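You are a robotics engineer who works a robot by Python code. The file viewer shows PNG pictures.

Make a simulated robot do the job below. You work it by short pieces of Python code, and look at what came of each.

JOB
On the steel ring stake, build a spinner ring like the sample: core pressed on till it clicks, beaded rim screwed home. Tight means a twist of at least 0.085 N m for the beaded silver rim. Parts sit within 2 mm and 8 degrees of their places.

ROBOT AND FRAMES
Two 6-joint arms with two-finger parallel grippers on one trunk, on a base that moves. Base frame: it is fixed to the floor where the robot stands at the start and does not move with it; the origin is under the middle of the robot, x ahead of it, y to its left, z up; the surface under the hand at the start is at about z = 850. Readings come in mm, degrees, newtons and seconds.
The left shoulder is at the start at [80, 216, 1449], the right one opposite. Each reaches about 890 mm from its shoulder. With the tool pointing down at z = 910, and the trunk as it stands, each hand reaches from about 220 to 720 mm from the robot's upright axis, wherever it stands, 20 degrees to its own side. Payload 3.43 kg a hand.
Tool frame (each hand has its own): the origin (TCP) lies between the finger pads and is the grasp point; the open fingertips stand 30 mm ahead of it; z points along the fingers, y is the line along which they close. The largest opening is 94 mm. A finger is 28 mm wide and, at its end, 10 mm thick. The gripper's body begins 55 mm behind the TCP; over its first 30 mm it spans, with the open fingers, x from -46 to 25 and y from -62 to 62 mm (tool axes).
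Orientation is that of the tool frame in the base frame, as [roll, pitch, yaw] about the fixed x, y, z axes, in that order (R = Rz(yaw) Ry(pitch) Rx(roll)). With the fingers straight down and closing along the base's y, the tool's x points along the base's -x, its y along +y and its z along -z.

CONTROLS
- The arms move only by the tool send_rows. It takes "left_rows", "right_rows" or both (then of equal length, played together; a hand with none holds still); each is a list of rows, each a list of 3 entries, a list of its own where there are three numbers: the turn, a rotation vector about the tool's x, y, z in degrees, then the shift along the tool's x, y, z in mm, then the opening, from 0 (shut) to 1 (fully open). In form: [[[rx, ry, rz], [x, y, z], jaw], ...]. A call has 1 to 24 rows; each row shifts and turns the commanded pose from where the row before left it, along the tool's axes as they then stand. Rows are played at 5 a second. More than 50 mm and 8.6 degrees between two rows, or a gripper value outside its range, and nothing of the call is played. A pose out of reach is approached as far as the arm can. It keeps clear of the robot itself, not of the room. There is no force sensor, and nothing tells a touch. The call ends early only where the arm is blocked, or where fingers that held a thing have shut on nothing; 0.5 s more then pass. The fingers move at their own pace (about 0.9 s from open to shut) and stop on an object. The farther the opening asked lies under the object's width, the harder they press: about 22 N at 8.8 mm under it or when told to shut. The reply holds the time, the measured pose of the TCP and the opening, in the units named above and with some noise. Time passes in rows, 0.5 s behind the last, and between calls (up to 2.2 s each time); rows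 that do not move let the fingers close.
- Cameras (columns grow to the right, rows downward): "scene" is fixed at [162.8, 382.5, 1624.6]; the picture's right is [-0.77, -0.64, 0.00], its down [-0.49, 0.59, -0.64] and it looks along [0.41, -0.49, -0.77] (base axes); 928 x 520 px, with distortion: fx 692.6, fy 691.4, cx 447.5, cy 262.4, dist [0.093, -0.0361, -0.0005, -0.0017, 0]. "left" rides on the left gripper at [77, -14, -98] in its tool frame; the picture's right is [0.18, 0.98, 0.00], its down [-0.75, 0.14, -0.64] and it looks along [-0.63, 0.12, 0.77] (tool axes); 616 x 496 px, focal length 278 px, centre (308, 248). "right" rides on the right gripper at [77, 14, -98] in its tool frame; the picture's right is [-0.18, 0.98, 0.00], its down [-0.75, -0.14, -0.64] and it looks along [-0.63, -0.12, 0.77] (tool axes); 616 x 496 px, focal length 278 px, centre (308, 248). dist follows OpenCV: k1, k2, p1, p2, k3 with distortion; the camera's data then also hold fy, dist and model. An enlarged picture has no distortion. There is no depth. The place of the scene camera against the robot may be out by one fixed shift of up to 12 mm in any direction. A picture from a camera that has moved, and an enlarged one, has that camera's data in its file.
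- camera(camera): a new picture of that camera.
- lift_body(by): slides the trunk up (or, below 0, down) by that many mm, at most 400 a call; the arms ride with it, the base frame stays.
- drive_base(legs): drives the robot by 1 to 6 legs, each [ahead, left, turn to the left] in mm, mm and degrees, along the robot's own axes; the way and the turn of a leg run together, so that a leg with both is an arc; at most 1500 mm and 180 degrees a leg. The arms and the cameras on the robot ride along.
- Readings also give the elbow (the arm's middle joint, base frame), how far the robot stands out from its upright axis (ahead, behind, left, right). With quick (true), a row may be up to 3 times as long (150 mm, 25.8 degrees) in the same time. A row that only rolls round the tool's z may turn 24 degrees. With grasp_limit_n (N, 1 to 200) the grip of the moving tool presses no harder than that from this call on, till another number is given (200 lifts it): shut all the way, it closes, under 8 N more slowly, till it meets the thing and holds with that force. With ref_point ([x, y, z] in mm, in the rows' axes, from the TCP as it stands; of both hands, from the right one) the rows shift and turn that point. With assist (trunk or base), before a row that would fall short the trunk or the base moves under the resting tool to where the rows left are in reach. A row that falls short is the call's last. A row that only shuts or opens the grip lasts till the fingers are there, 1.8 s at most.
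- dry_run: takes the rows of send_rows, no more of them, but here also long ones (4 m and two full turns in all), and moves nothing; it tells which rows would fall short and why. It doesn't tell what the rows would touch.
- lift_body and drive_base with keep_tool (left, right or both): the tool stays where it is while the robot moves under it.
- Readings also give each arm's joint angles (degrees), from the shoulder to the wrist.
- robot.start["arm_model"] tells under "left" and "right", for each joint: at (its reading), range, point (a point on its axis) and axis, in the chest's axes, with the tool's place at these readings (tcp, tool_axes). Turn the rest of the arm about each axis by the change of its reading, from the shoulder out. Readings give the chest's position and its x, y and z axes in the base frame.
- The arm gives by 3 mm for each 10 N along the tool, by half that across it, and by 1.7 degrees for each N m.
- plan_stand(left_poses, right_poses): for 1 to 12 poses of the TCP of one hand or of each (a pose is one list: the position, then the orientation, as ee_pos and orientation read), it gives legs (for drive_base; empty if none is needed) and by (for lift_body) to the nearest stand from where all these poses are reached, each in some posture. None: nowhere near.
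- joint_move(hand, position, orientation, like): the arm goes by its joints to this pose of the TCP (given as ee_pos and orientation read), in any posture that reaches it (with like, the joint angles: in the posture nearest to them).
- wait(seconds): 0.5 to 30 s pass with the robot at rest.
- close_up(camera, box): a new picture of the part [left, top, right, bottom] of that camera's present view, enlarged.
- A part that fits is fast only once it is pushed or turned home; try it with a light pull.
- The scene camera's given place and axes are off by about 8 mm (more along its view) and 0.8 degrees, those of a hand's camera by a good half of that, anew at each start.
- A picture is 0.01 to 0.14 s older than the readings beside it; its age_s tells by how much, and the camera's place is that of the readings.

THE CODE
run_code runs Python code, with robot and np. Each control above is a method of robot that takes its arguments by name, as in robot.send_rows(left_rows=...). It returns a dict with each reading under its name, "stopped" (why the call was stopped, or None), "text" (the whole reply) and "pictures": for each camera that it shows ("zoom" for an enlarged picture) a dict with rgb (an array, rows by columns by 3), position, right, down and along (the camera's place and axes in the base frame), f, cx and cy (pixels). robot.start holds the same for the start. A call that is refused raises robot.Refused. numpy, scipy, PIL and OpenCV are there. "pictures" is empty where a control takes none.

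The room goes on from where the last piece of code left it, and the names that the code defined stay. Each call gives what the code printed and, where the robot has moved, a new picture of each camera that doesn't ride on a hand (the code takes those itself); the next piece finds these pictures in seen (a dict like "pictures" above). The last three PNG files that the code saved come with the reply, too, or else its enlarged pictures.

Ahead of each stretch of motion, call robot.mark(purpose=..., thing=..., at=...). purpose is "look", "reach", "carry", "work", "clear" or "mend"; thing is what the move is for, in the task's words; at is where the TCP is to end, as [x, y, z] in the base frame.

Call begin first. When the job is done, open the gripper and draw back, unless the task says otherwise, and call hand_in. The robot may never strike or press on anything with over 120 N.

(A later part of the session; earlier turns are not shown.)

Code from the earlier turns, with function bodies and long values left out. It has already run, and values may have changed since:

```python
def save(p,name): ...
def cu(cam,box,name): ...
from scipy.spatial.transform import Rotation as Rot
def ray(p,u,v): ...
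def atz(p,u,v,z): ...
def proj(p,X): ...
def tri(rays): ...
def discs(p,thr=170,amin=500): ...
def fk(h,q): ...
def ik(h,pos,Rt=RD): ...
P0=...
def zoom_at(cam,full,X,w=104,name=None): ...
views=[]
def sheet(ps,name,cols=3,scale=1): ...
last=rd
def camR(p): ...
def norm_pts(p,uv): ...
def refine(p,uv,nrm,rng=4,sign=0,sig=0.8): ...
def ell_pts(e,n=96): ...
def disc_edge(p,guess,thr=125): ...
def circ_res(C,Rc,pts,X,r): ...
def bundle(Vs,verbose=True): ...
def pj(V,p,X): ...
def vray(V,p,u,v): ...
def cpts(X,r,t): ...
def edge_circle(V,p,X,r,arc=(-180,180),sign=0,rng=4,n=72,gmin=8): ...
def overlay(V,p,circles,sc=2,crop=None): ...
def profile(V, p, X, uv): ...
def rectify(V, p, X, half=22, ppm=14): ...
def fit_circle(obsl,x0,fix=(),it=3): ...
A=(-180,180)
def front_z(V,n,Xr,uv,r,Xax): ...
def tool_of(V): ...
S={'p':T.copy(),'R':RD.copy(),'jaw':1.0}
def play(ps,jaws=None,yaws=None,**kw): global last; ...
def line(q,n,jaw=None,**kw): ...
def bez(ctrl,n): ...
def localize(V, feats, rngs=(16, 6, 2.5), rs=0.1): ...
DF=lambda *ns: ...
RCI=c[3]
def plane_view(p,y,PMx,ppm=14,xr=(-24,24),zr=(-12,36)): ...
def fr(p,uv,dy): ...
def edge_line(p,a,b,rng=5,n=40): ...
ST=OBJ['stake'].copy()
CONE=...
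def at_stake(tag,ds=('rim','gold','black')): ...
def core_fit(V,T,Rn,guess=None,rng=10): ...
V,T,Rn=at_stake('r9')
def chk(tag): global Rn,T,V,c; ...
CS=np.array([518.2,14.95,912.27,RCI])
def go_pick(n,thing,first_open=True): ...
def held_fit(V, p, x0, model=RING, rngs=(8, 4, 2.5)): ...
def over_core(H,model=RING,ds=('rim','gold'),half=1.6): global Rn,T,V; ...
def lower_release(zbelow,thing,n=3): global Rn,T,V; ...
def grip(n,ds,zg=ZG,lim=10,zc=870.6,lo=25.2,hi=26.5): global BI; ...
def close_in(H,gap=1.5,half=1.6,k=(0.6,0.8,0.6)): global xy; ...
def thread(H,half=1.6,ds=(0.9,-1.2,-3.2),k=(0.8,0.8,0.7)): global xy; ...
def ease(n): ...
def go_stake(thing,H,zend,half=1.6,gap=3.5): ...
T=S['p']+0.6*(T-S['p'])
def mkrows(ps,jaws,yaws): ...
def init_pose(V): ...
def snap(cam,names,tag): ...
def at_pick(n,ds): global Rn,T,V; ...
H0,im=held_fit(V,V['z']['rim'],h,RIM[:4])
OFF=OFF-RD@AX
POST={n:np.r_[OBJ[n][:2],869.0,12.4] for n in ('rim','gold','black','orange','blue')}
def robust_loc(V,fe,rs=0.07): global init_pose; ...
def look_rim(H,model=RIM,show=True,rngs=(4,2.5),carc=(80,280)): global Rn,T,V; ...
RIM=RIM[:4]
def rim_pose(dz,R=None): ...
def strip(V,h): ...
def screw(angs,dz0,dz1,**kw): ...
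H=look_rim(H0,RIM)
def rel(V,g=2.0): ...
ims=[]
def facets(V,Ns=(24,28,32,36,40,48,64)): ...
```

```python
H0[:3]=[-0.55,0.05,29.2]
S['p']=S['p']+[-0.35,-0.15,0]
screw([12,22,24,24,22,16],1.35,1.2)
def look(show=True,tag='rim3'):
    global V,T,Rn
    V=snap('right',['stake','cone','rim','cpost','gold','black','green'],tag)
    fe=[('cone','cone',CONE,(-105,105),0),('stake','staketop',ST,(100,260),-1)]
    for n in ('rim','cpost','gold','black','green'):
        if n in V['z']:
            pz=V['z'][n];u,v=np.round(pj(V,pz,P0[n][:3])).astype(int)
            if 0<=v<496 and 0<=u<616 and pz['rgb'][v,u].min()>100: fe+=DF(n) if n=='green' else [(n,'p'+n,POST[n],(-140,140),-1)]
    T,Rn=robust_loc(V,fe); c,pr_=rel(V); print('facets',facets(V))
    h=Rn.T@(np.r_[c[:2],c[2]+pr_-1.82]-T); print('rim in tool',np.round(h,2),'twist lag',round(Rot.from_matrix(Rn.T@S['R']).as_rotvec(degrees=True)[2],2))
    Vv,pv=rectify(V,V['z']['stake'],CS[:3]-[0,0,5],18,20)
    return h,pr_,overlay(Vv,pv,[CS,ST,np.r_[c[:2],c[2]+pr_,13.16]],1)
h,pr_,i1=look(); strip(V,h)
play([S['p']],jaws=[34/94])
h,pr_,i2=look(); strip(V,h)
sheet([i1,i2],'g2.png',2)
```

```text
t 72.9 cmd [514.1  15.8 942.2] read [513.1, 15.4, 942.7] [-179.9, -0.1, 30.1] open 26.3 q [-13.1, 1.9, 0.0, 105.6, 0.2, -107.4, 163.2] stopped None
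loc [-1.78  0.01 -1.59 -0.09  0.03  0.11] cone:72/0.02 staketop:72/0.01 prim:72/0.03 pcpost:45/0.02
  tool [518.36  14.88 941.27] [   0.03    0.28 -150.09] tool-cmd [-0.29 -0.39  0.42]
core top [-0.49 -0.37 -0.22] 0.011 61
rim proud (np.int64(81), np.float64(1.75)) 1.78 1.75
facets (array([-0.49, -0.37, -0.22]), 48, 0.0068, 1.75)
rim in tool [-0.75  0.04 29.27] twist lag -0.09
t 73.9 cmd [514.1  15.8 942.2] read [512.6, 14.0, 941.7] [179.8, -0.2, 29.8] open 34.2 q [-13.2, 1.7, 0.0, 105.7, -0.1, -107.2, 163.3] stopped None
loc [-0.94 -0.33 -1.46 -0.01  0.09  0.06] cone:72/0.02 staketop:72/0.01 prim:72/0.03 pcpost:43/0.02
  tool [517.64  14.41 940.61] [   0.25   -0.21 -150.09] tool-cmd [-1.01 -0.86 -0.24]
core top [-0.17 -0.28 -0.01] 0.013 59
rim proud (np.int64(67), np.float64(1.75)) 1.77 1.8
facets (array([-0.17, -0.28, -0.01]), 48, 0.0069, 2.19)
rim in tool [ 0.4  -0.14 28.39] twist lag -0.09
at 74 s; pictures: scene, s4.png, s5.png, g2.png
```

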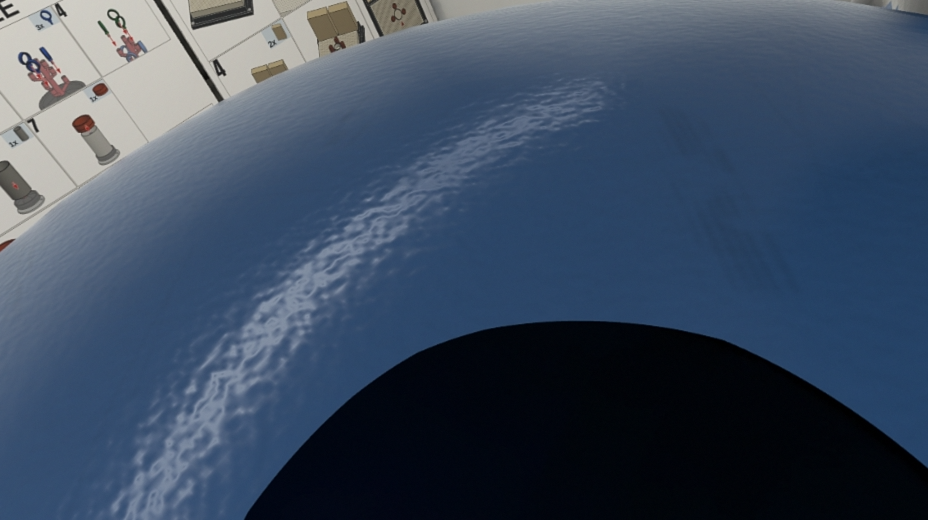

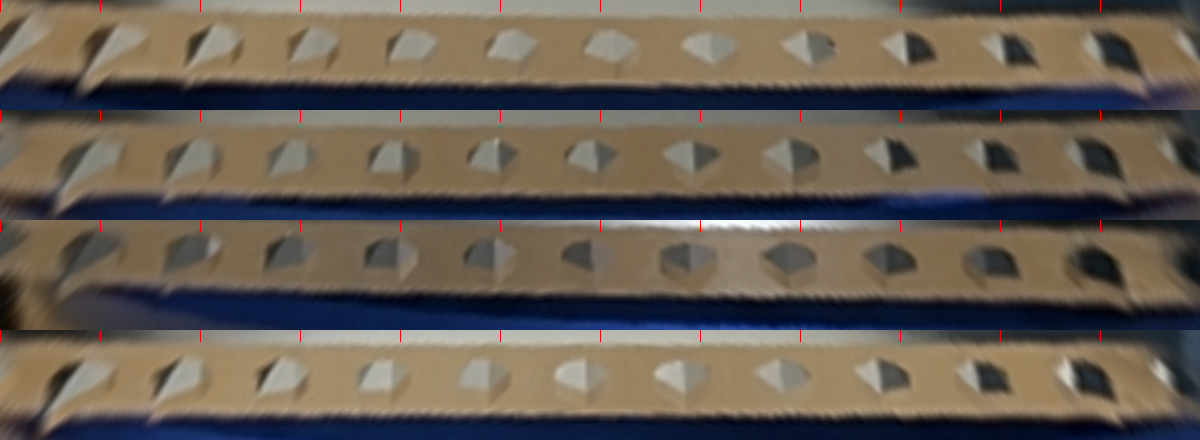

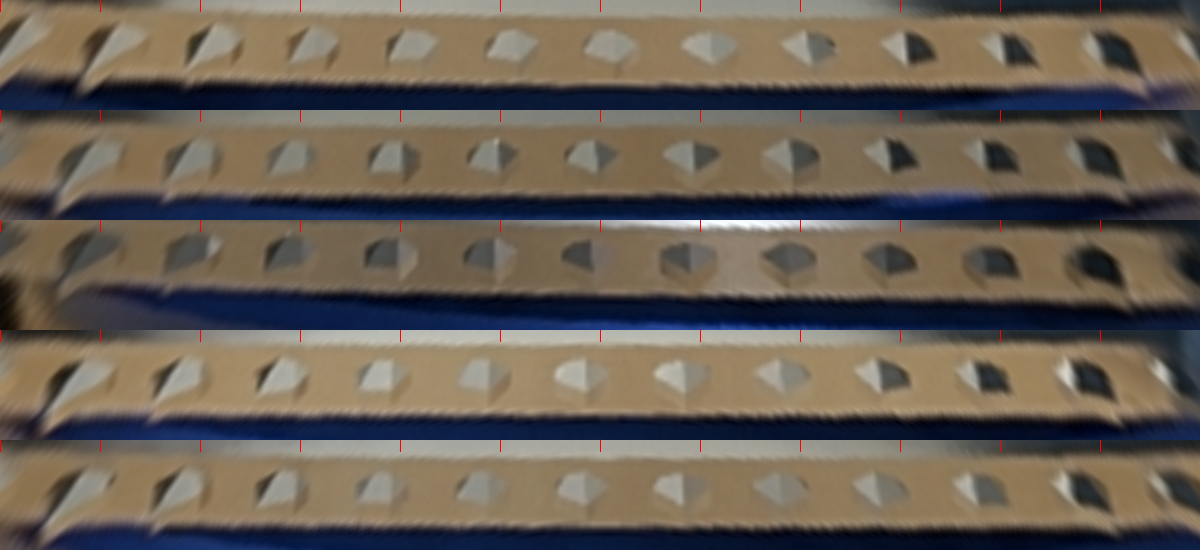

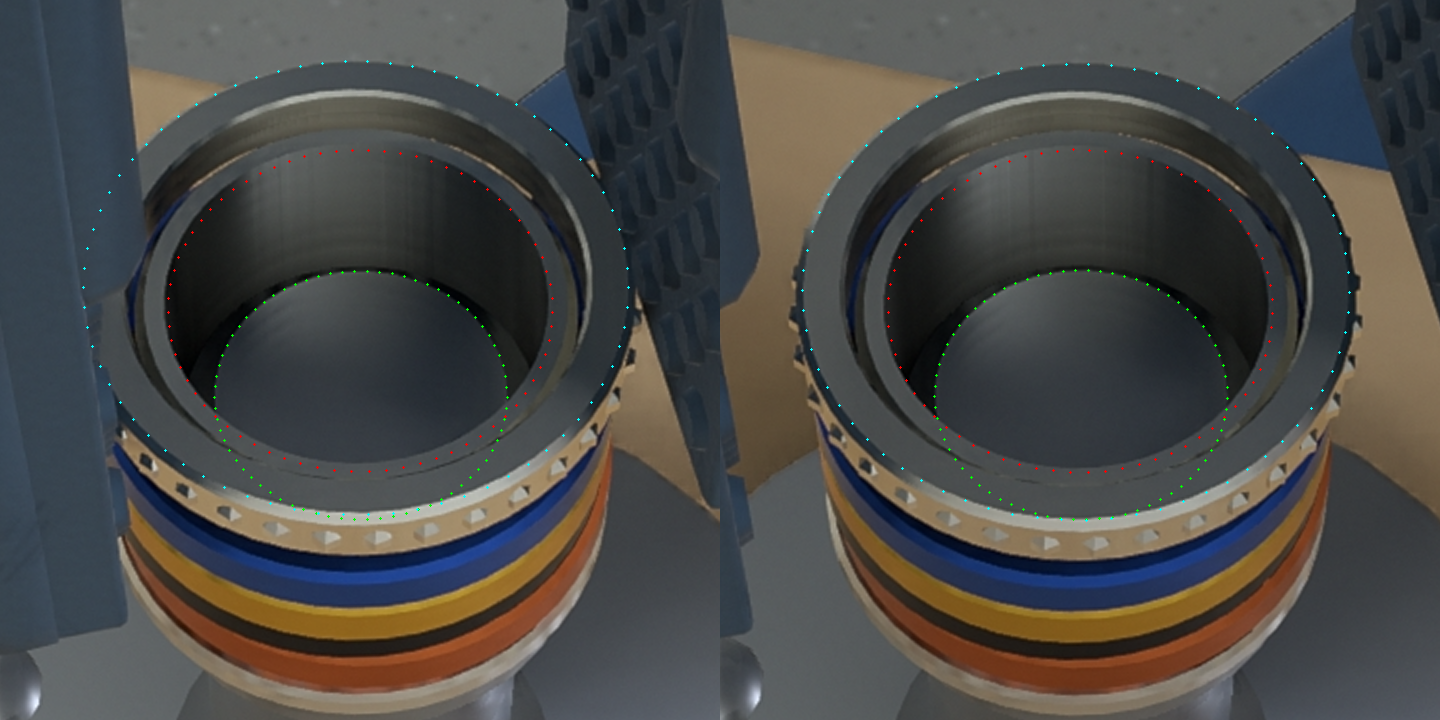

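```python
vb=[v for v in views if v['tag']=='rel'][-1]; vr=[v for v in views if v['tag'] in('rim2','rim3')]
vs=[v for v in views if v['tag']=='rim' and 'coretop' in v['e'] and 'black' in v['z']][-1]
Zs=[]
for i,n in enumerate(['orange','black','gold','blue']):
    c,e,k=fit_circle([(v,v['z']['stake'],(-65,65),0,6 if v is not vs else 10) for v in (vb,vs,vr[0],vr[1])],[CS[0],CS[1]+(-.25 if i<2 else .35),895.65+3.3*i,13.15],fix=(3,));Zs.append(c[2])
    print(n,np.round(c[:2]-CS[:2],2),round(c[2],2),e,k)
for v in [vb]+vr:
    cc=fit_circle([(v,v['z']['stake'],A,1,6)],CS,fix=(2,3))[0]
    P=[fit_circle([(v,v['z']['stake'],(-62,62),0,8)],[cc[0],cc[1],z,13.15],fix=(2,3)) for z in Zs]
    Q=np.array([p[0][:2] for p in P]); out=[]
    for d in (Q[2]-Q[1],Q[2]-Q[0],Q[3]-Q[0]): out.append((round(float(np.hypot(*d)),2),round(float(np.degrees(np.arctan2(d[1],d[0]))))))
    print(v['tag'],np.round(cc[:2]-CS[:2],2),out,[p[1] for p in P])
```

```text
orange [-0.1  -0.05] 895.52 0.036 274
black [ 0.07 -0.31] 898.92 0.026 274
gold [0.19 0.29] 902.1 0.02 284
blue [0.2  0.29] 905.41 0.015 284
rel [-0.03  0.03] [(0.6, 75), (0.63, 55), (0.65, 54)] [0.017, 0.042, 0.01, 0.013]
rim2 [0.   0.02] [(0.62, 78), (0.4, 44), (0.4, 48)] [0.018, 0.009, 0.014, 0.014]
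rim2 [0.04 0.01] [(0.63, 78), (0.4, 41), (0.41, 45)] [0.016, 0.012, 0.011, 0.009]
rim2 [-0.03 -0.03] [(0.59, 85), (0.56, 37), (0.57, 40)] [0.018, 0.016, 0.015, 0.017]
rim2 [-0.39 -0.12] [(0.7, 63), (0.56, 41), (0.58, 40)] [0.051, 0.036, 0.011, 0.015]
rim3 [-0.36 -0.33] [(0.66, 24), (0.39, -8), (0.37, -12)] [0.019, 0.027, 0.011, 0.013]
rim3 [-0.16 -0.28] [(0.65, 24), (0.41, -5), (0.4, -6)] [0.018, 0.019, 0.013, 0.01]
at 74 s; pictures: none, as the robot has not moved
```

```python
S['p']=T.copy(); p0=T.copy()
robot.mark(purpose='mend',thing='core',at=(p0+OFF).tolist())
play([p0],jaws=[0],grasp_limit_n=20)
assert 25.5<last['right_opening']<27.2
pc_=p0+[0.17,0.28,0]
play([pc_+[0,0,d] for d in (3,8.5,12.5,12,8.5,5,3.2,3.0)])
def look_core(dz,tag='lc'):
    global V,T,Rn
    V=snap('right',['stake','cone','rim','cpost','gold','black','green'],tag)
    fe=[('cone','cone',CONE,(-105,105),0),('stake','staketop',ST,(110,250),-1)]
    for n in ('rim','cpost','gold','black','green'):
        if n in V['z']:
            pz=V['z'][n];u,v=np.round(pj(V,pz,P0[n][:3])).astype(int)
            if 0<=v<496 and 0<=u<616 and pz['rgb'][v,u].min()>100: fe+=DF(n) if n=='green' else [(n,'p'+n,POST[n],(-140,140),-1)]
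    T,Rn=robust_loc(V,fe); p=V['z']['stake']
    g=T+Rn@np.array([0.4,0,28.39])+[0,0,0.04]
    c,e,n=fit_circle([(V,p,A,1,8)],np.r_[g,RCI],fix=(3,));print('core top',np.round(c-CS,2)[:3],e,n,'by grip',np.round(g-CS[:3],2))
    f_,e,n=fit_circle([(V,p,(-60,60),0,5)],[c[0],c[1],c[2]-18.7,13.35],fix=(2,3));print('flange',np.round(f_-CS,2)[:2],e,n)
    Vv,pv=rectify(V,p,CS[:3]-[0,0,5],18,20)
    return c,overlay(Vv,pv,[CS,ST,c,f_],1)
c,i1=look_core(3); sheet([i1],'g3.png',1)
```

```text
t 74.7 cmd [513.  15. 942.] read [512.8, 14.3, 941.5] [179.8, -0.1, 29.8] open 25.7 q [-13.3, 1.8, 0.0, 105.6, -0.1, -107.2, 163.3] stopped None
t 76.4 cmd [513.2  15.3 945. ] read [514.7, 15.8, 945.4] [179.8, -0.1, 29.8] open 25.7 q [-13.4, 2.0, 0.0, 105.9, -0.2, -107.8, 163.4] stopped None
loc [-1.16  1.22  0.32 -0.03  0.08  0.04] cone:72/0.02 staketop:69/0.01 prim:72/0.03 pcpost:47/0.03
  tool [518.8   15.74 943.71] [   0.23   -0.21 -150.08] tool-cmd [0.99 1.05 0.1 ]
core top [0.85 0.73 3.44] 0.012 52 by grip [1.05 0.94 3.09]
flange [0.7  0.69] 0.012 66
at 76 s; pictures: scene, g3.png
```

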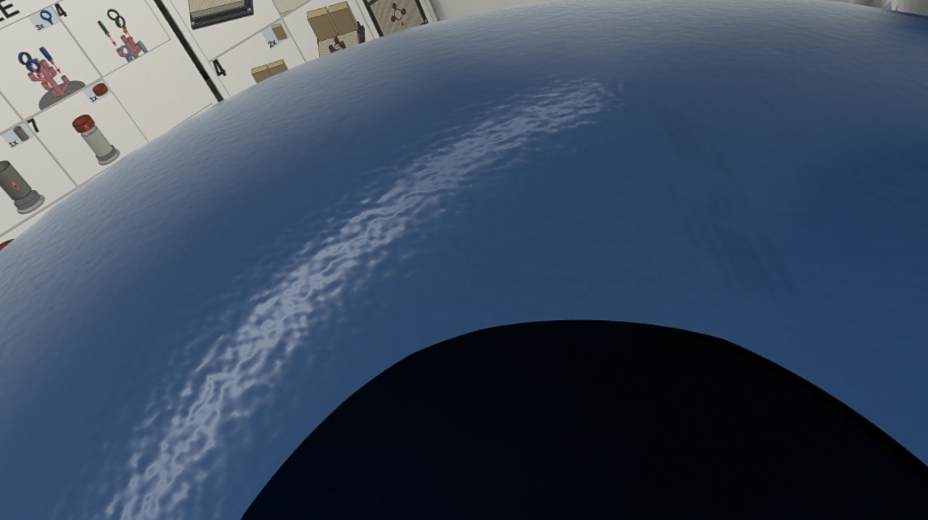

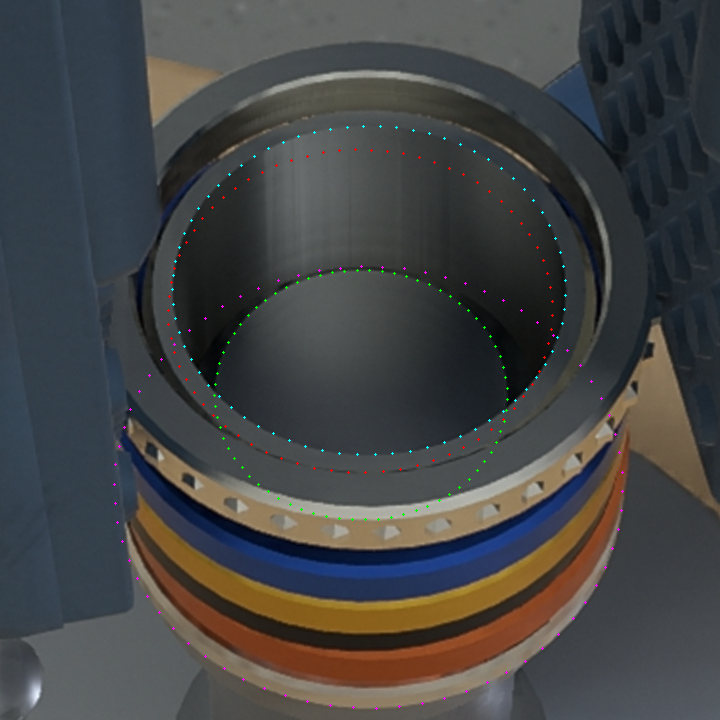

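```python
q=S['p']+[-0.7,-0.65,0]
play([q-[0,0,0.7],q-[0,0,1.6],q-[0,0,2.0]])
c,i1=look_core(1); sheet([i1],'g4.png',1)
```

```text
t 77.1 cmd [512.5  14.6 943. ] read [514.2, 13.8, 943.5] [179.8, -0.2, 29.9] open 25.7 q [-13.3, 1.8, 0.0, 105.8, -0.1, -107.3, 163.3] stopped None
loc [-1.42  0.21 -1.04 -0.05  0.1   0.03] cone:72/0.02 staketop:72/0.01 prim:72/0.03 pcpost:45/0.03
  tool [517.94  14.67 941.46] [   0.32   -0.19 -150.06] tool-cmd [ 0.83  0.63 -0.15]
core top [-0.07 -0.36  1.03] 0.012 61 by grip [ 0.22 -0.12  0.84]
flange [-0.16 -0.36] 0.014 69
at 77 s; pictures: scene, g4.png
```

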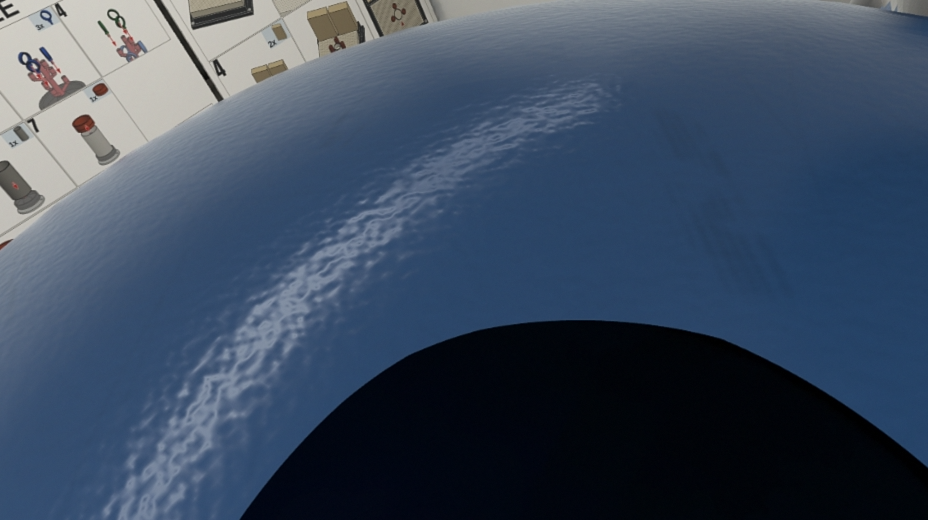

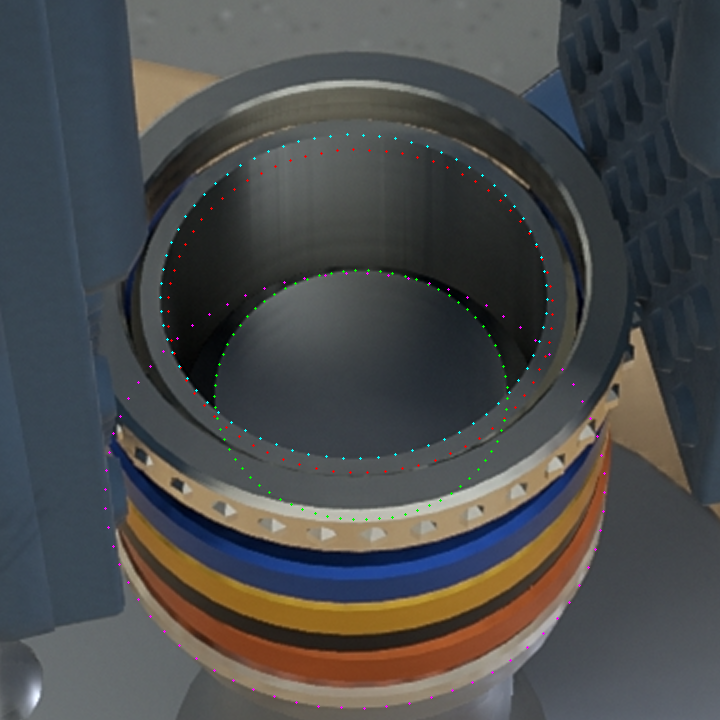

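```python
S['p']=T.copy(); q=S['p']+[0.05,0.25,0]
robot.mark(purpose='work',thing='core',at=(q-[0,0,1]+OFF).tolist())
play([q-[0,0,d] for d in (0.7,2.2,4.2,5.5,5.5)])
c,i1=look_core(0); print(facets(V)); sheet([i1],'g5.png',1)
```

```text
t 78.2 cmd [513.4  15.5 937.4] read [512.7, 16.6, 942.0] [179.7, -0.3, 29.8] open 25.7 q [-13.4, 1.8, 0.0, 105.4, -0.2, -106.9, 163.4] stopped None
loc [-1.44  0.37  0.24 -0.01  0.11  0.05] cone:72/0.02 staketop:72/0.01 prim:72/0.03 pcpost:45/0.02
  tool [517.65  15.42 940.21] [   0.47   -0.34 -150.08] tool-cmd [-0.34  0.5   4.25]
core top [-0.28  0.35 -0.17] 0.011 60 by grip [-0.    0.6  -0.41]
flange [-0.38  0.32] 0.011 69
(array([-0.28,  0.35, -0.17]), 48, 0.0069, 1.75)
at 78 s; pictures: scene, g5.png
```

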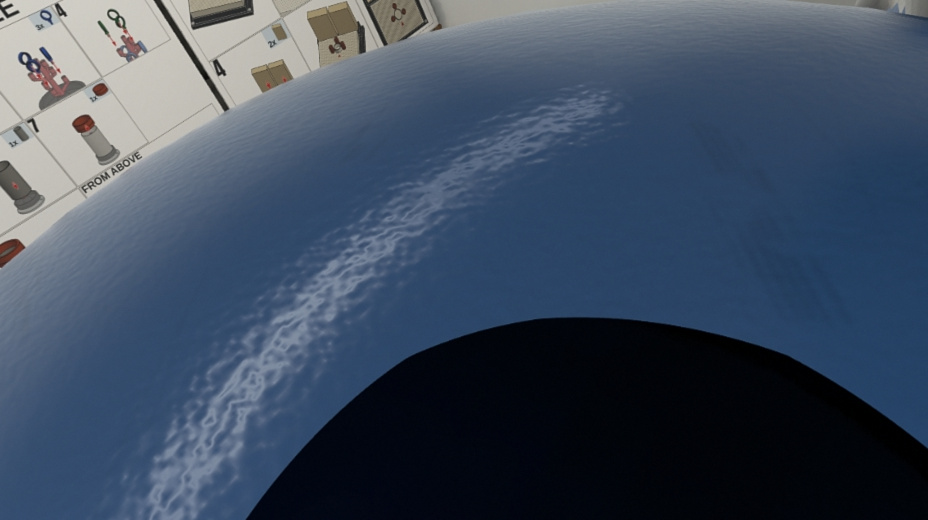

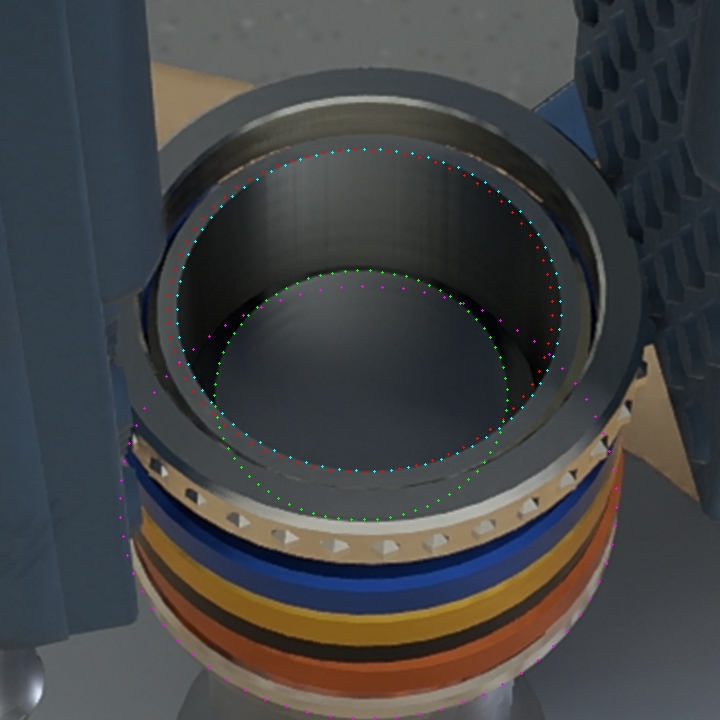

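```python
q=S['p']+[0.25,-0.35,0]
play([q-[0,0,d] for d in (1.2,2.5,2.5)])
c,i1=look_core(0); print(facets(V)); rel(V); sheet([i1],'g6.png',1)
```

```text
t 78.9 cmd [513.6  15.1 934.9] read [512.7, 16.6, 941.7] [179.7, -0.3, 29.8] open 25.7 q [-13.4, 1.8, 0.0, 105.3, -0.2, -106.8, 163.4] stopped None
loc [-1.39  0.33  0.22 -0.02  0.12  0.05] cone:72/0.02 staketop:72/0.01 prim:72/0.03 pcpost:45/0.02
  tool [517.69  15.47 939.93] [   0.54   -0.37 -150.09] tool-cmd [-0.55  0.9   6.47]
core top [-0.19  0.38 -0.09] 0.011 60 by grip [ 0.07  0.64 -0.69]
flange [-0.32  0.35] 0.014 66
(array([-0.19,  0.38, -0.09]), 48, 0.0074, 1.57)
core top [-0.19  0.38 -0.09] 0.011 60
rim proud (np.int64(86), np.float64(1.75)) 1.66 1.72
at 79 s; pictures: scene, g6.png
```

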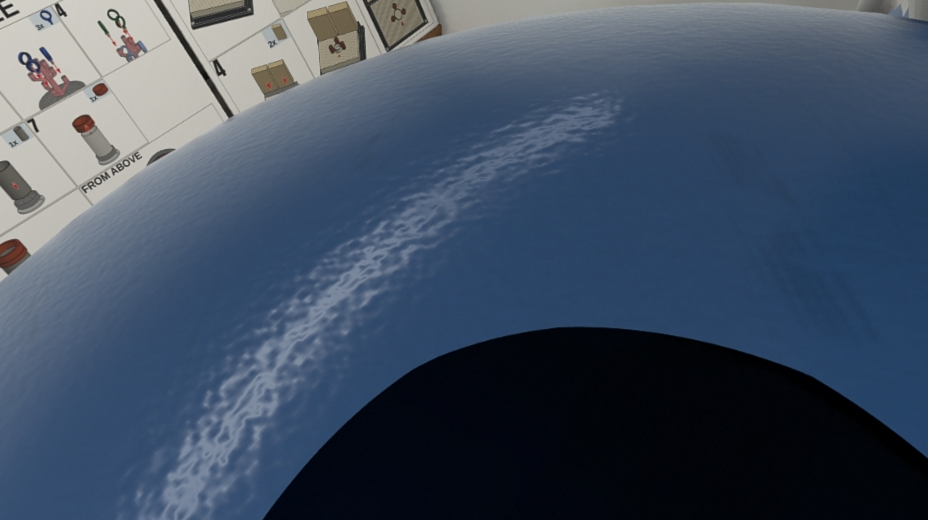

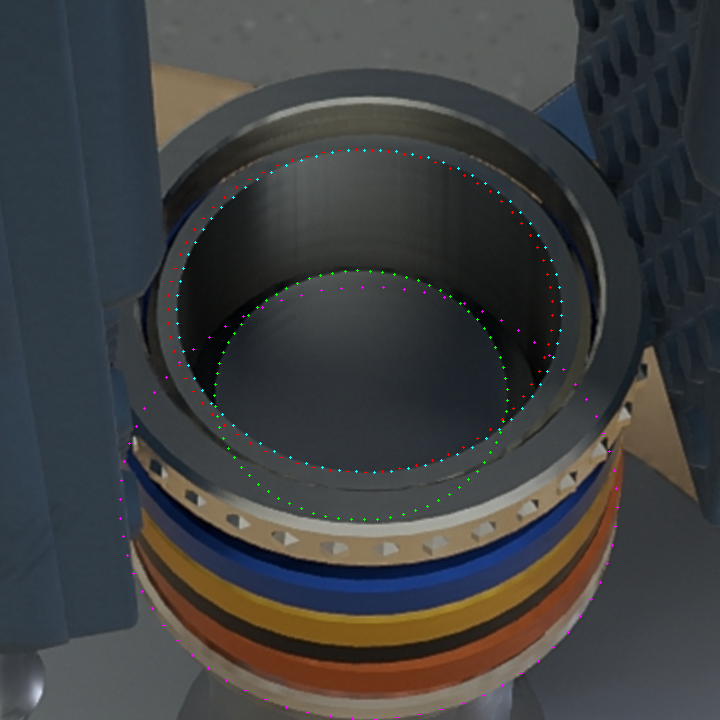

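```python
q=np.r_[S['p'][:2]+[-0.2,0.3],0]
play([q+[0,0,z] for z in (936,938.3,938.8,938.8)],grasp_limit_n=1.5)
play([q+[0,0,z] for z in (939.6,940.6,941.6,942.3,942.3)])
c,i1=look_core(0); rel(V); sheet([i1],'g7.png',1)
```

```text
t 79.8 cmd [513.4  15.4 940.2] read [513.9, 15.8, 942.3] [-179.9, -0.2, 30.1] open 26.3 q [-13.2, 1.8, 0.0, 105.4, 0.2, -107.1, 163.3] stopped None
t 81.1 cmd [513.4  15.4 943.7] read [514.0, 14.7, 943.5] [-179.9, -0.2, 30.1] open 26.3 q [-13.1, 1.9, 0.0, 105.9, 0.2, -107.6, 163.2] stopped None
loc [-1.05  0.68 -0.47 -0.05  0.07  0.05] cone:72/0.02 staketop:72/0.01 prim:72/0.03 pcpost:45/0.02
  tool [518.04  14.75 942.5 ] [   0.12    0.21 -150.06] tool-cmd [-0.   -0.12  0.2 ]
core top [-0.01 -0.17  3.04] 0.014 53 by grip [0.21 0.08 1.88]
flange [-0.23 -0.22] 0.021 68
core top [0.87 0.22 2.15] 0.106 12
rim proud (np.int64(40), np.float64(-0.5)) -0.59 -0.04
at 81 s; pictures: scene, g7.png
```

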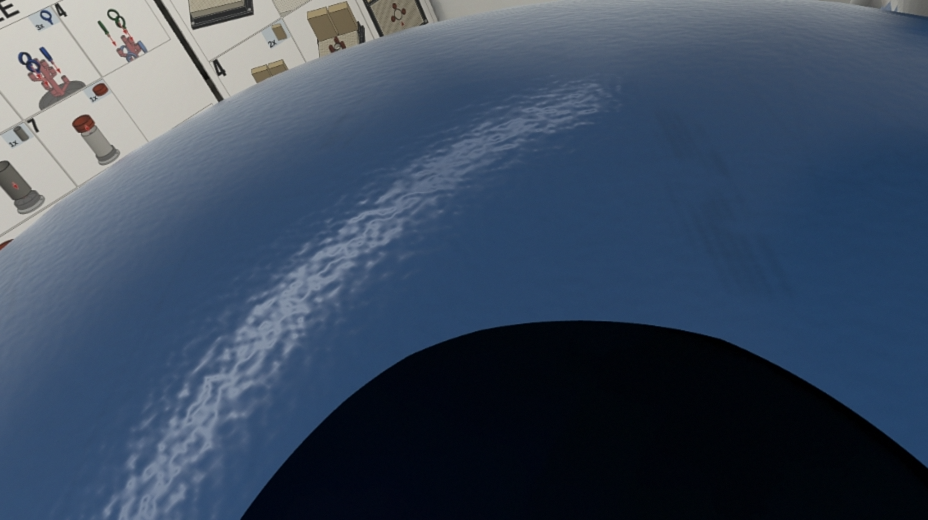

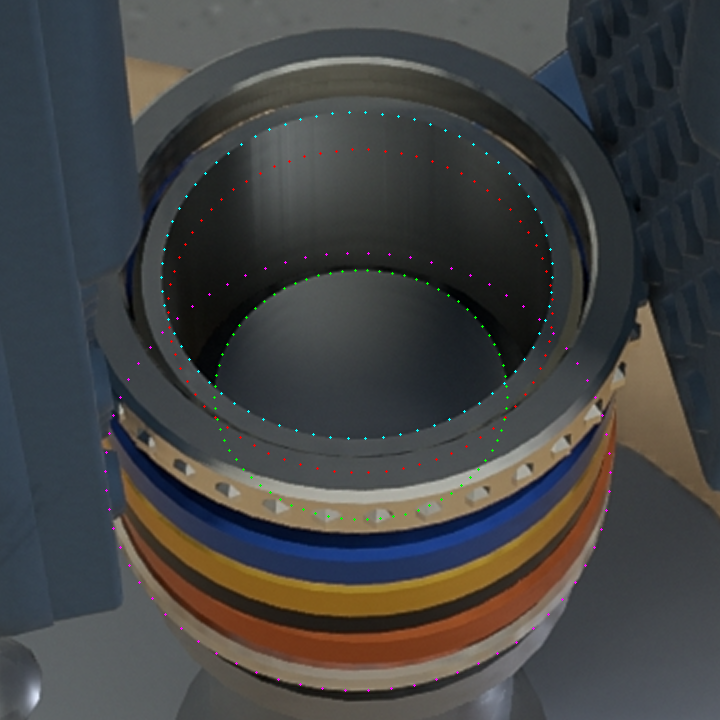

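```python
S['p']=T.copy(); q=np.r_[T[:2]+[0.1,0.2],0]
robot.mark(purpose='mend',thing='core',at=(q+[0,0,924.3]+OFF).tolist())
J=33/94
play([q+[0,0,z] for z in (940.5,939.4,939.4,936,929,925,924.3,924.3)],jaws=[0,0,J,J,J,J,J,0],grasp_limit_n=22)
h,pr_,i1=look(); sheet([i1],'g8.png',1)
```

```text
t 83.8 cmd [513.5  15.5 925.7] read [514.1, 15.1, 924.6] [-179.9, -0.1, 30.1] open 25.8 q [-13.1, 1.4, 0.0, 103.0, 0.2, -104.4, 163.2] stopped None
loc [-1.14  0.68 -0.64 -0.03  0.05 -0.09] cone:69/0.01 staketop:72/0.01 prim:69/0.03 pcpost:44/0.02
  tool [518.08  14.68 923.98] [  -0.03    0.19 -150.05] tool-cmd [-0.06 -0.27 -0.32]
core top [ 0.28 -0.1   1.28] 0.008 57
rim proud (np.int64(85), np.float64(1.75)) 1.8 1.75
facets (array([ 0.28, -0.1 ,  1.28]), 48, 0.0087, 1.82)
rim in tool [ 0.43  0.07 10.47] twist lag -0.05
at 84 s; pictures: scene, g8.png
```

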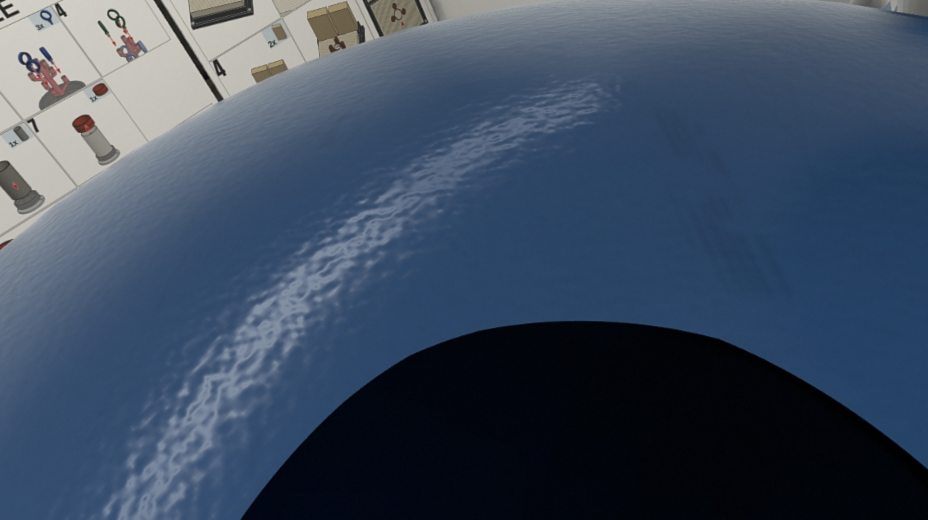

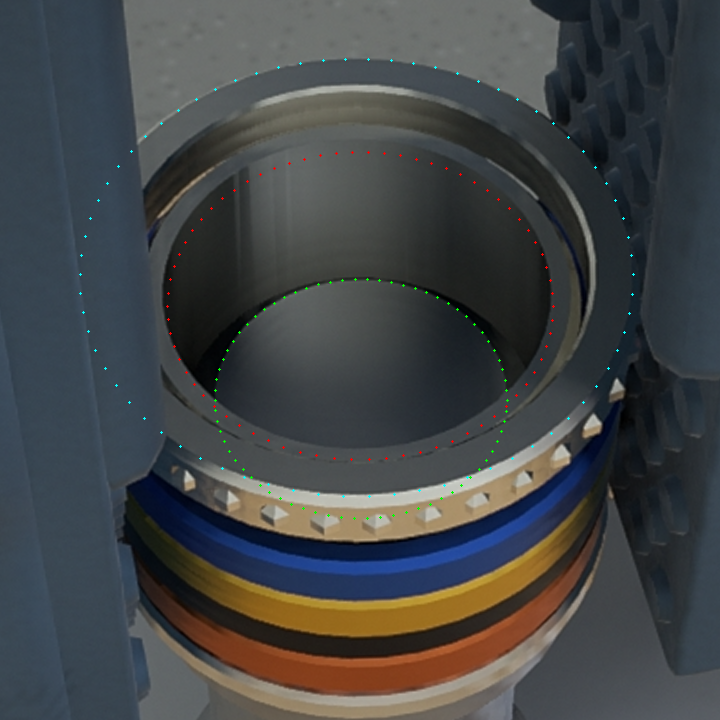

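```python
GT=Rn.T@(CS[:3]+[0.28,-0.1,1.28]-T); print(GT)
S['p']=T.copy(); seat=T-[0.28,-0.1,1.28]
play([seat+[0,0,d] for d in (6,17,28,34,35,32,24,17,14,13.5,13.5)])
def look_core(tag='lc',top=True):
    global V,T,Rn
    V=snap('right',['stake','cone','rim','cpost','gold','black','green'],tag)
    f2=dict(V['full'],position=V['C'],right=V['R'][:,0],down=V['R'][:,1],along=V['R'][:,2])
    T0,R0=tool_of(V); V['z']['held']=zoom_at('right',f2,T0+R0@GT-[0,0,6],104)
    fe=[('cone','cone',CONE,(-105,105),0)]+([('stake','staketop',ST,(130,230),-1)] if top else [])
    for n in ('rim','cpost','gold','black','green'):
        if n in V['z']:
            pz=V['z'][n];u,v=np.round(pj(V,pz,P0[n][:3])).astype(int)
            if 0<=v<496 and 0<=u<616 and pz['rgb'][v,u].min()>100: fe+=DF(n) if n=='green' else [(n,'p'+n,POST[n],(-140,140),-1)]
    T,Rn=robust_loc(V,fe); p=V['z']['held']; g=T+Rn@GT
    c,e,n=fit_circle([(V,p,A,0,4)],np.r_[g,RCI],fix=(3,));print('core top',np.round(c-CS,2)[:3],e,n,'by grip',np.round(g-CS[:3],2))
    f_,e,n=fit_circle([(V,p,(-60,60),0,5)],[c[0],c[1],c[2]-18.7,13.35],fix=(2,3));print('flange',np.round(f_-CS,2)[:2],e,n)
    Vv,pv=rectify(V,p,g-[0,0,5],18,20)
    return c,overlay(Vv,pv,[CS,ST,c,f_],1)
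c,i1=look_core(top=False); sheet([i1],'g9.png',1)
```

```text
[ 0.4280058   0.07678773 10.42946697]
t 86.2 cmd [513.2  15.3 937.6] read [513.8, 14.7, 938.6] [-179.9, -0.1, 30.1] open 25.8 q [-13.1, 1.8, 0.0, 104.8, 0.2, -106.6, 163.2] stopped None
loc [-0.8   0.7  -0.36 -0.    0.05  0.03] cone:72/0.02 prim:72/0.02 pcpost:44/0.02
  tool [518.48  14.55 936.28] [  -0.05    0.24 -150.05] tool-cmd [ 0.68 -0.23  0.08]
core top [ 0.88 -0.16 13.87] 0.012 63 by grip [ 0.68 -0.23 13.58]
flange [ 0.67 -0.22] 0.013 71
at 86 s; pictures: scene, g9.png
```

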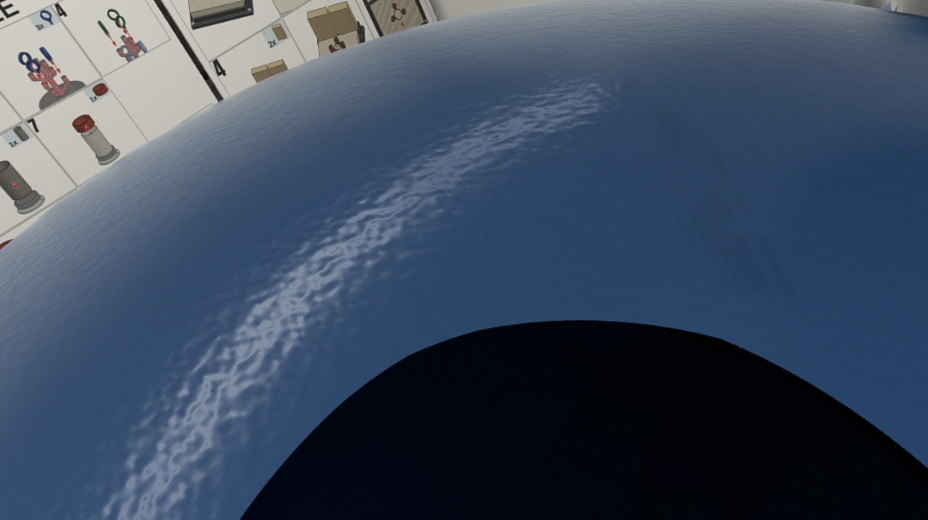

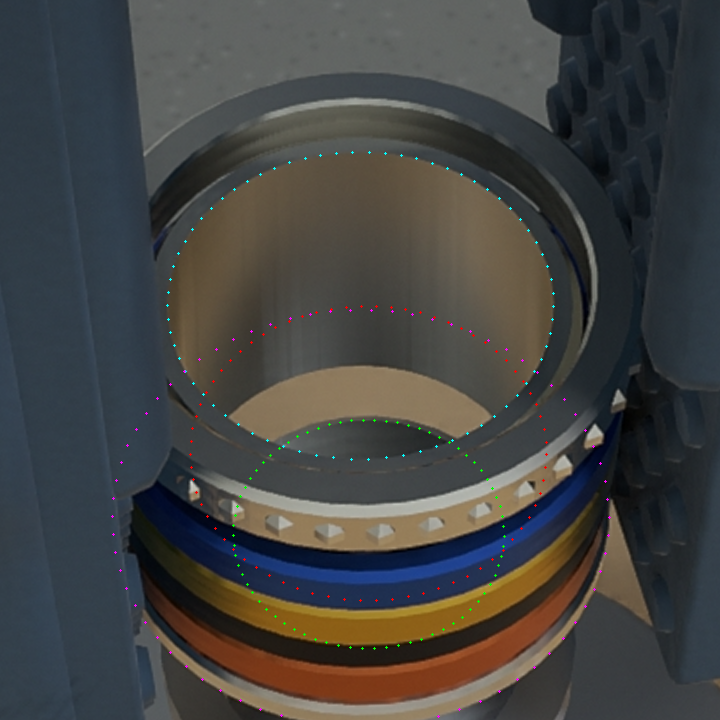

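```python
S['p']=S['p']+[0.55,-0.2,0]
robot.mark(purpose='work',thing='core',at=(seat+OFF).tolist())
play([seat+[0,0,d] for d in (12,8.5,5,2.5,0.5,-1.5,-3,-3)])
c,i1=look_core(); print(facets(V)); sheet([i1],'g10.png',1)
```

```text
t 87.9 cmd [513.2  15.3 921.1] read [513.8, 14.3, 923.7] [-180.0, -0.1, 30.0] open 25.8 q [-13.2, 1.4, 0.0, 102.8, 0.1, -104.1, 163.3] stopped None
loc [-0.84  0.94 -0.43  0.    0.04  0.03] cone:70/0.02 staketop:72/0.02 prim:72/0.02
  tool [517.79  14.88 922.7 ] [   0.17    0.03 -150.04] tool-cmd [-0.01  0.1   3.  ]
core top [-0.01  0.05 -0.03] 0.008 64 by grip [0.02 0.09 0.  ]
flange [-0.11  0.01] 0.012 70
(array([ 0.02,  0.07, -0.01]), 48, 0.0091, 1.66)
at 88 s; pictures: scene, g10.png
```

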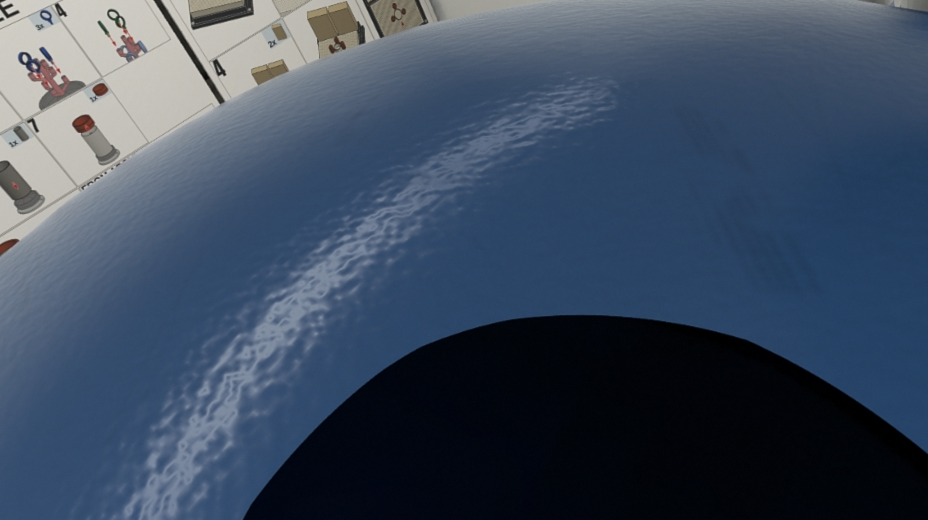

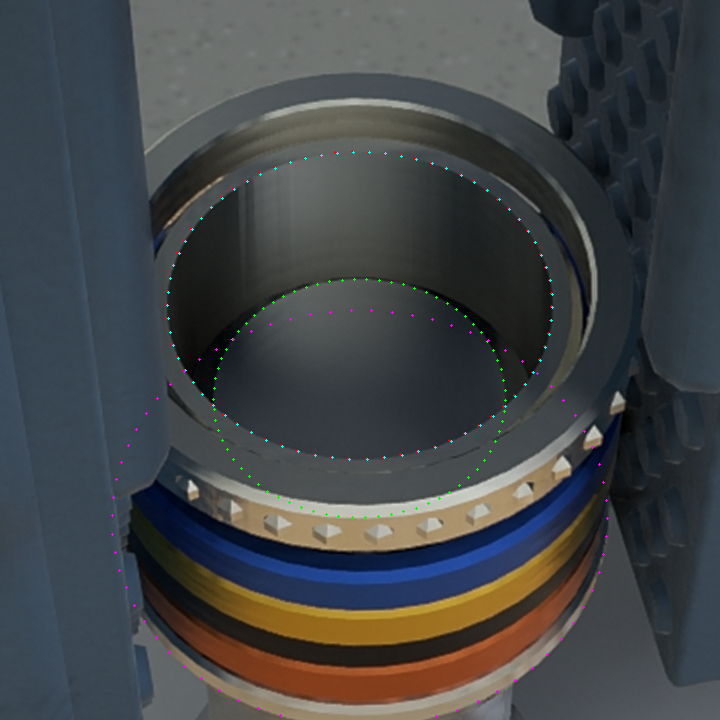

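```python
play([seat+[0,0,d] for d in (-1.8,-0.9,-0.7,-0.7)],grasp_limit_n=1.5)
play([seat+[0,0,d] for d in (0,0.8,1.6,2.2,2.2)])
h,pr_,i1=look(); sheet([i1],'g11.png',1)
```

```text
t 88.8 cmd [513.2  15.3 923.4] read [513.8, 14.3, 923.7] [179.9, -0.2, 29.9] open 26.6 q [-13.3, 1.3, 0.0, 102.9, -0.1, -104.1, 163.4] stopped None
t 89.9 cmd [513.2  15.3 926.3] read [512.3, 15.9, 925.6] [179.9, -0.2, 29.9] open 26.6 q [-13.4, 1.4, 0.0, 103.2, -0.1, -104.5, 163.4] stopped None
loc [-1.14 -0.64 -0.91 -0.07  0.06  0.06] cone:71/0.02 staketop:71/0.02 prim:72/0.03 pcpost:42/0.03
  tool [517.4   15.54 924.63] [   0.07   -0.11 -150.08] tool-cmd [-0.41  0.76 -0.27]
core top [0.62 0.26 1.66] 0.068 15
rim proud (np.int64(32), np.float64(0.0)) -0.04 0.34
facets (array([0.62, 0.26, 1.66]), 32, 0.0528, 5.05)
rim in tool [ 1.06  0.97 12.37] twist lag -0.08
at 90 s; pictures: scene, g11.png
```

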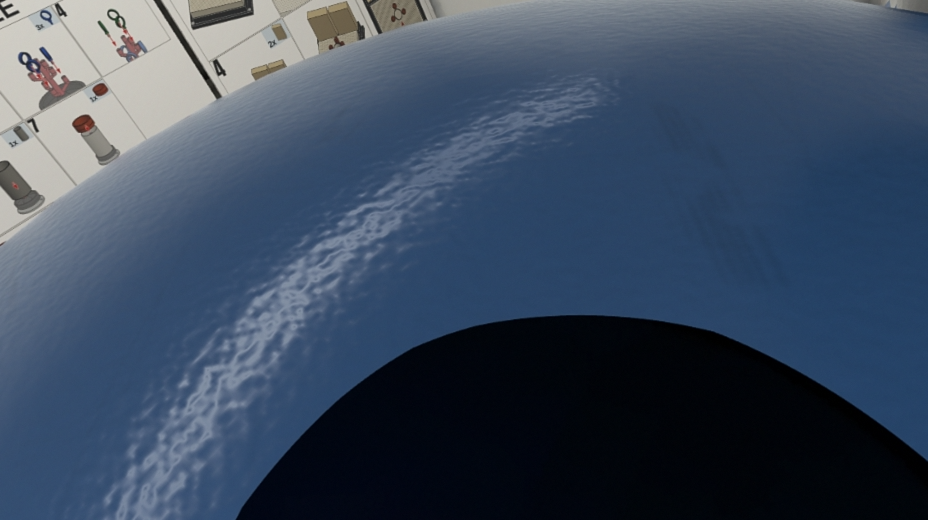

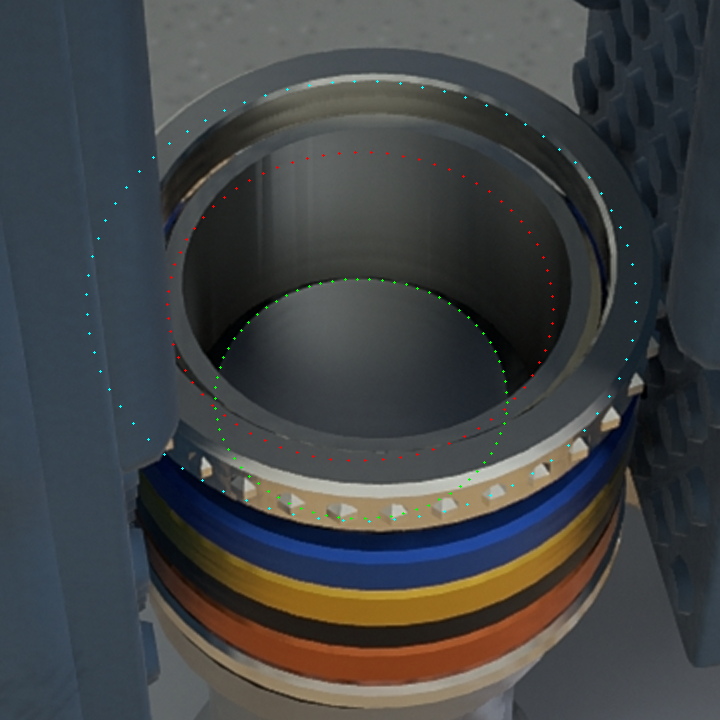

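```python
robot.mark(purpose='mend',thing='core',at=(seat+OFF).tolist())
play([seat+[0,0,d] for d in (2.2,2.2,4,11,22,30,31,26,18,14,13.5,13.5)],grasp_limit_n=200)
c,i1=look_core(top=False); sheet([i1],'g12.png',1)
```

```text
t 92.4 cmd [513.2  15.3 937.6] read [512.0, 15.4, 938.7] [179.9, -0.2, 29.9] open 25.9 q [-13.4, 1.6, 0.0, 105.3, -0.1, -106.8, 163.5] stopped None
loc [-0.47  1.13 -0.33  0.01  0.04  0.09] cone:72/0.02 prim:72/0.02
  tool [516.53  15.5  937.31] [   0.18   -0.2  -150.05] tool-cmd [-1.27  0.72  1.11]
core top [-1.04  0.73 14.64] 0.012 63 by grip [-1.23  0.68 14.62]
flange [-1.19  0.64] 0.009 70
at 92 s; pictures: scene, g12.png
```

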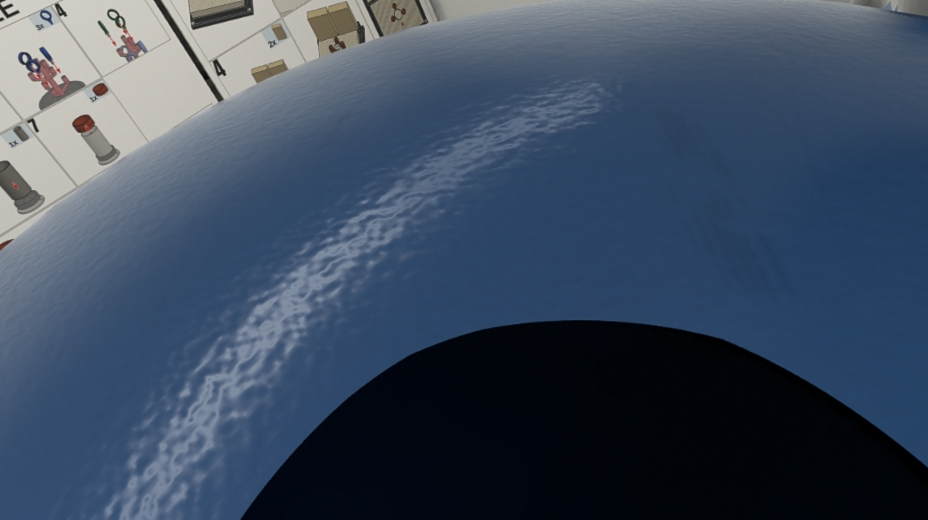

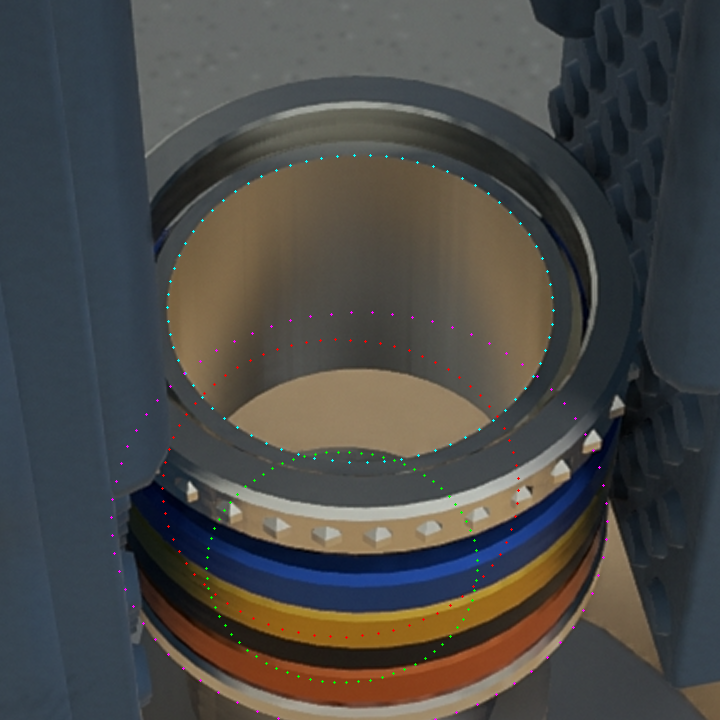

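```python
S['p']=S['p']+[-0.9,0.55,0.6]
robot.mark(purpose='work',thing='core',at=(seat+OFF).tolist())
play([seat+[0,0,d] for d in (12.5,9,5.5,3.5,3.0)])
c,i1=look_core(); sheet([i1],'g13.png',1)
```

```text
t 93.7 cmd [513.2  15.3 927.1] read [513.1, 16.9, 926.7] [179.8, -0.2, 29.9] open 25.9 q [-13.5, 1.4, 0.0, 103.3, -0.2, -104.5, 163.6] stopped None
loc [-0.59  1.14 -1.52 -0.07  0.02  0.07] cone:72/0.02 staketop:72/0.02 prim:72/0.03
  tool [517.47  15.62 924.93] [   0.08   -0.21 -150.09] tool-cmd [-0.33  0.84 -0.77]
core top [-0.27  0.78  2.04] 0.012 62 by grip [-0.3   0.79  2.23]
flange [-0.38  0.72] 0.014 65
at 94 s; pictures: scene, g13.png
```

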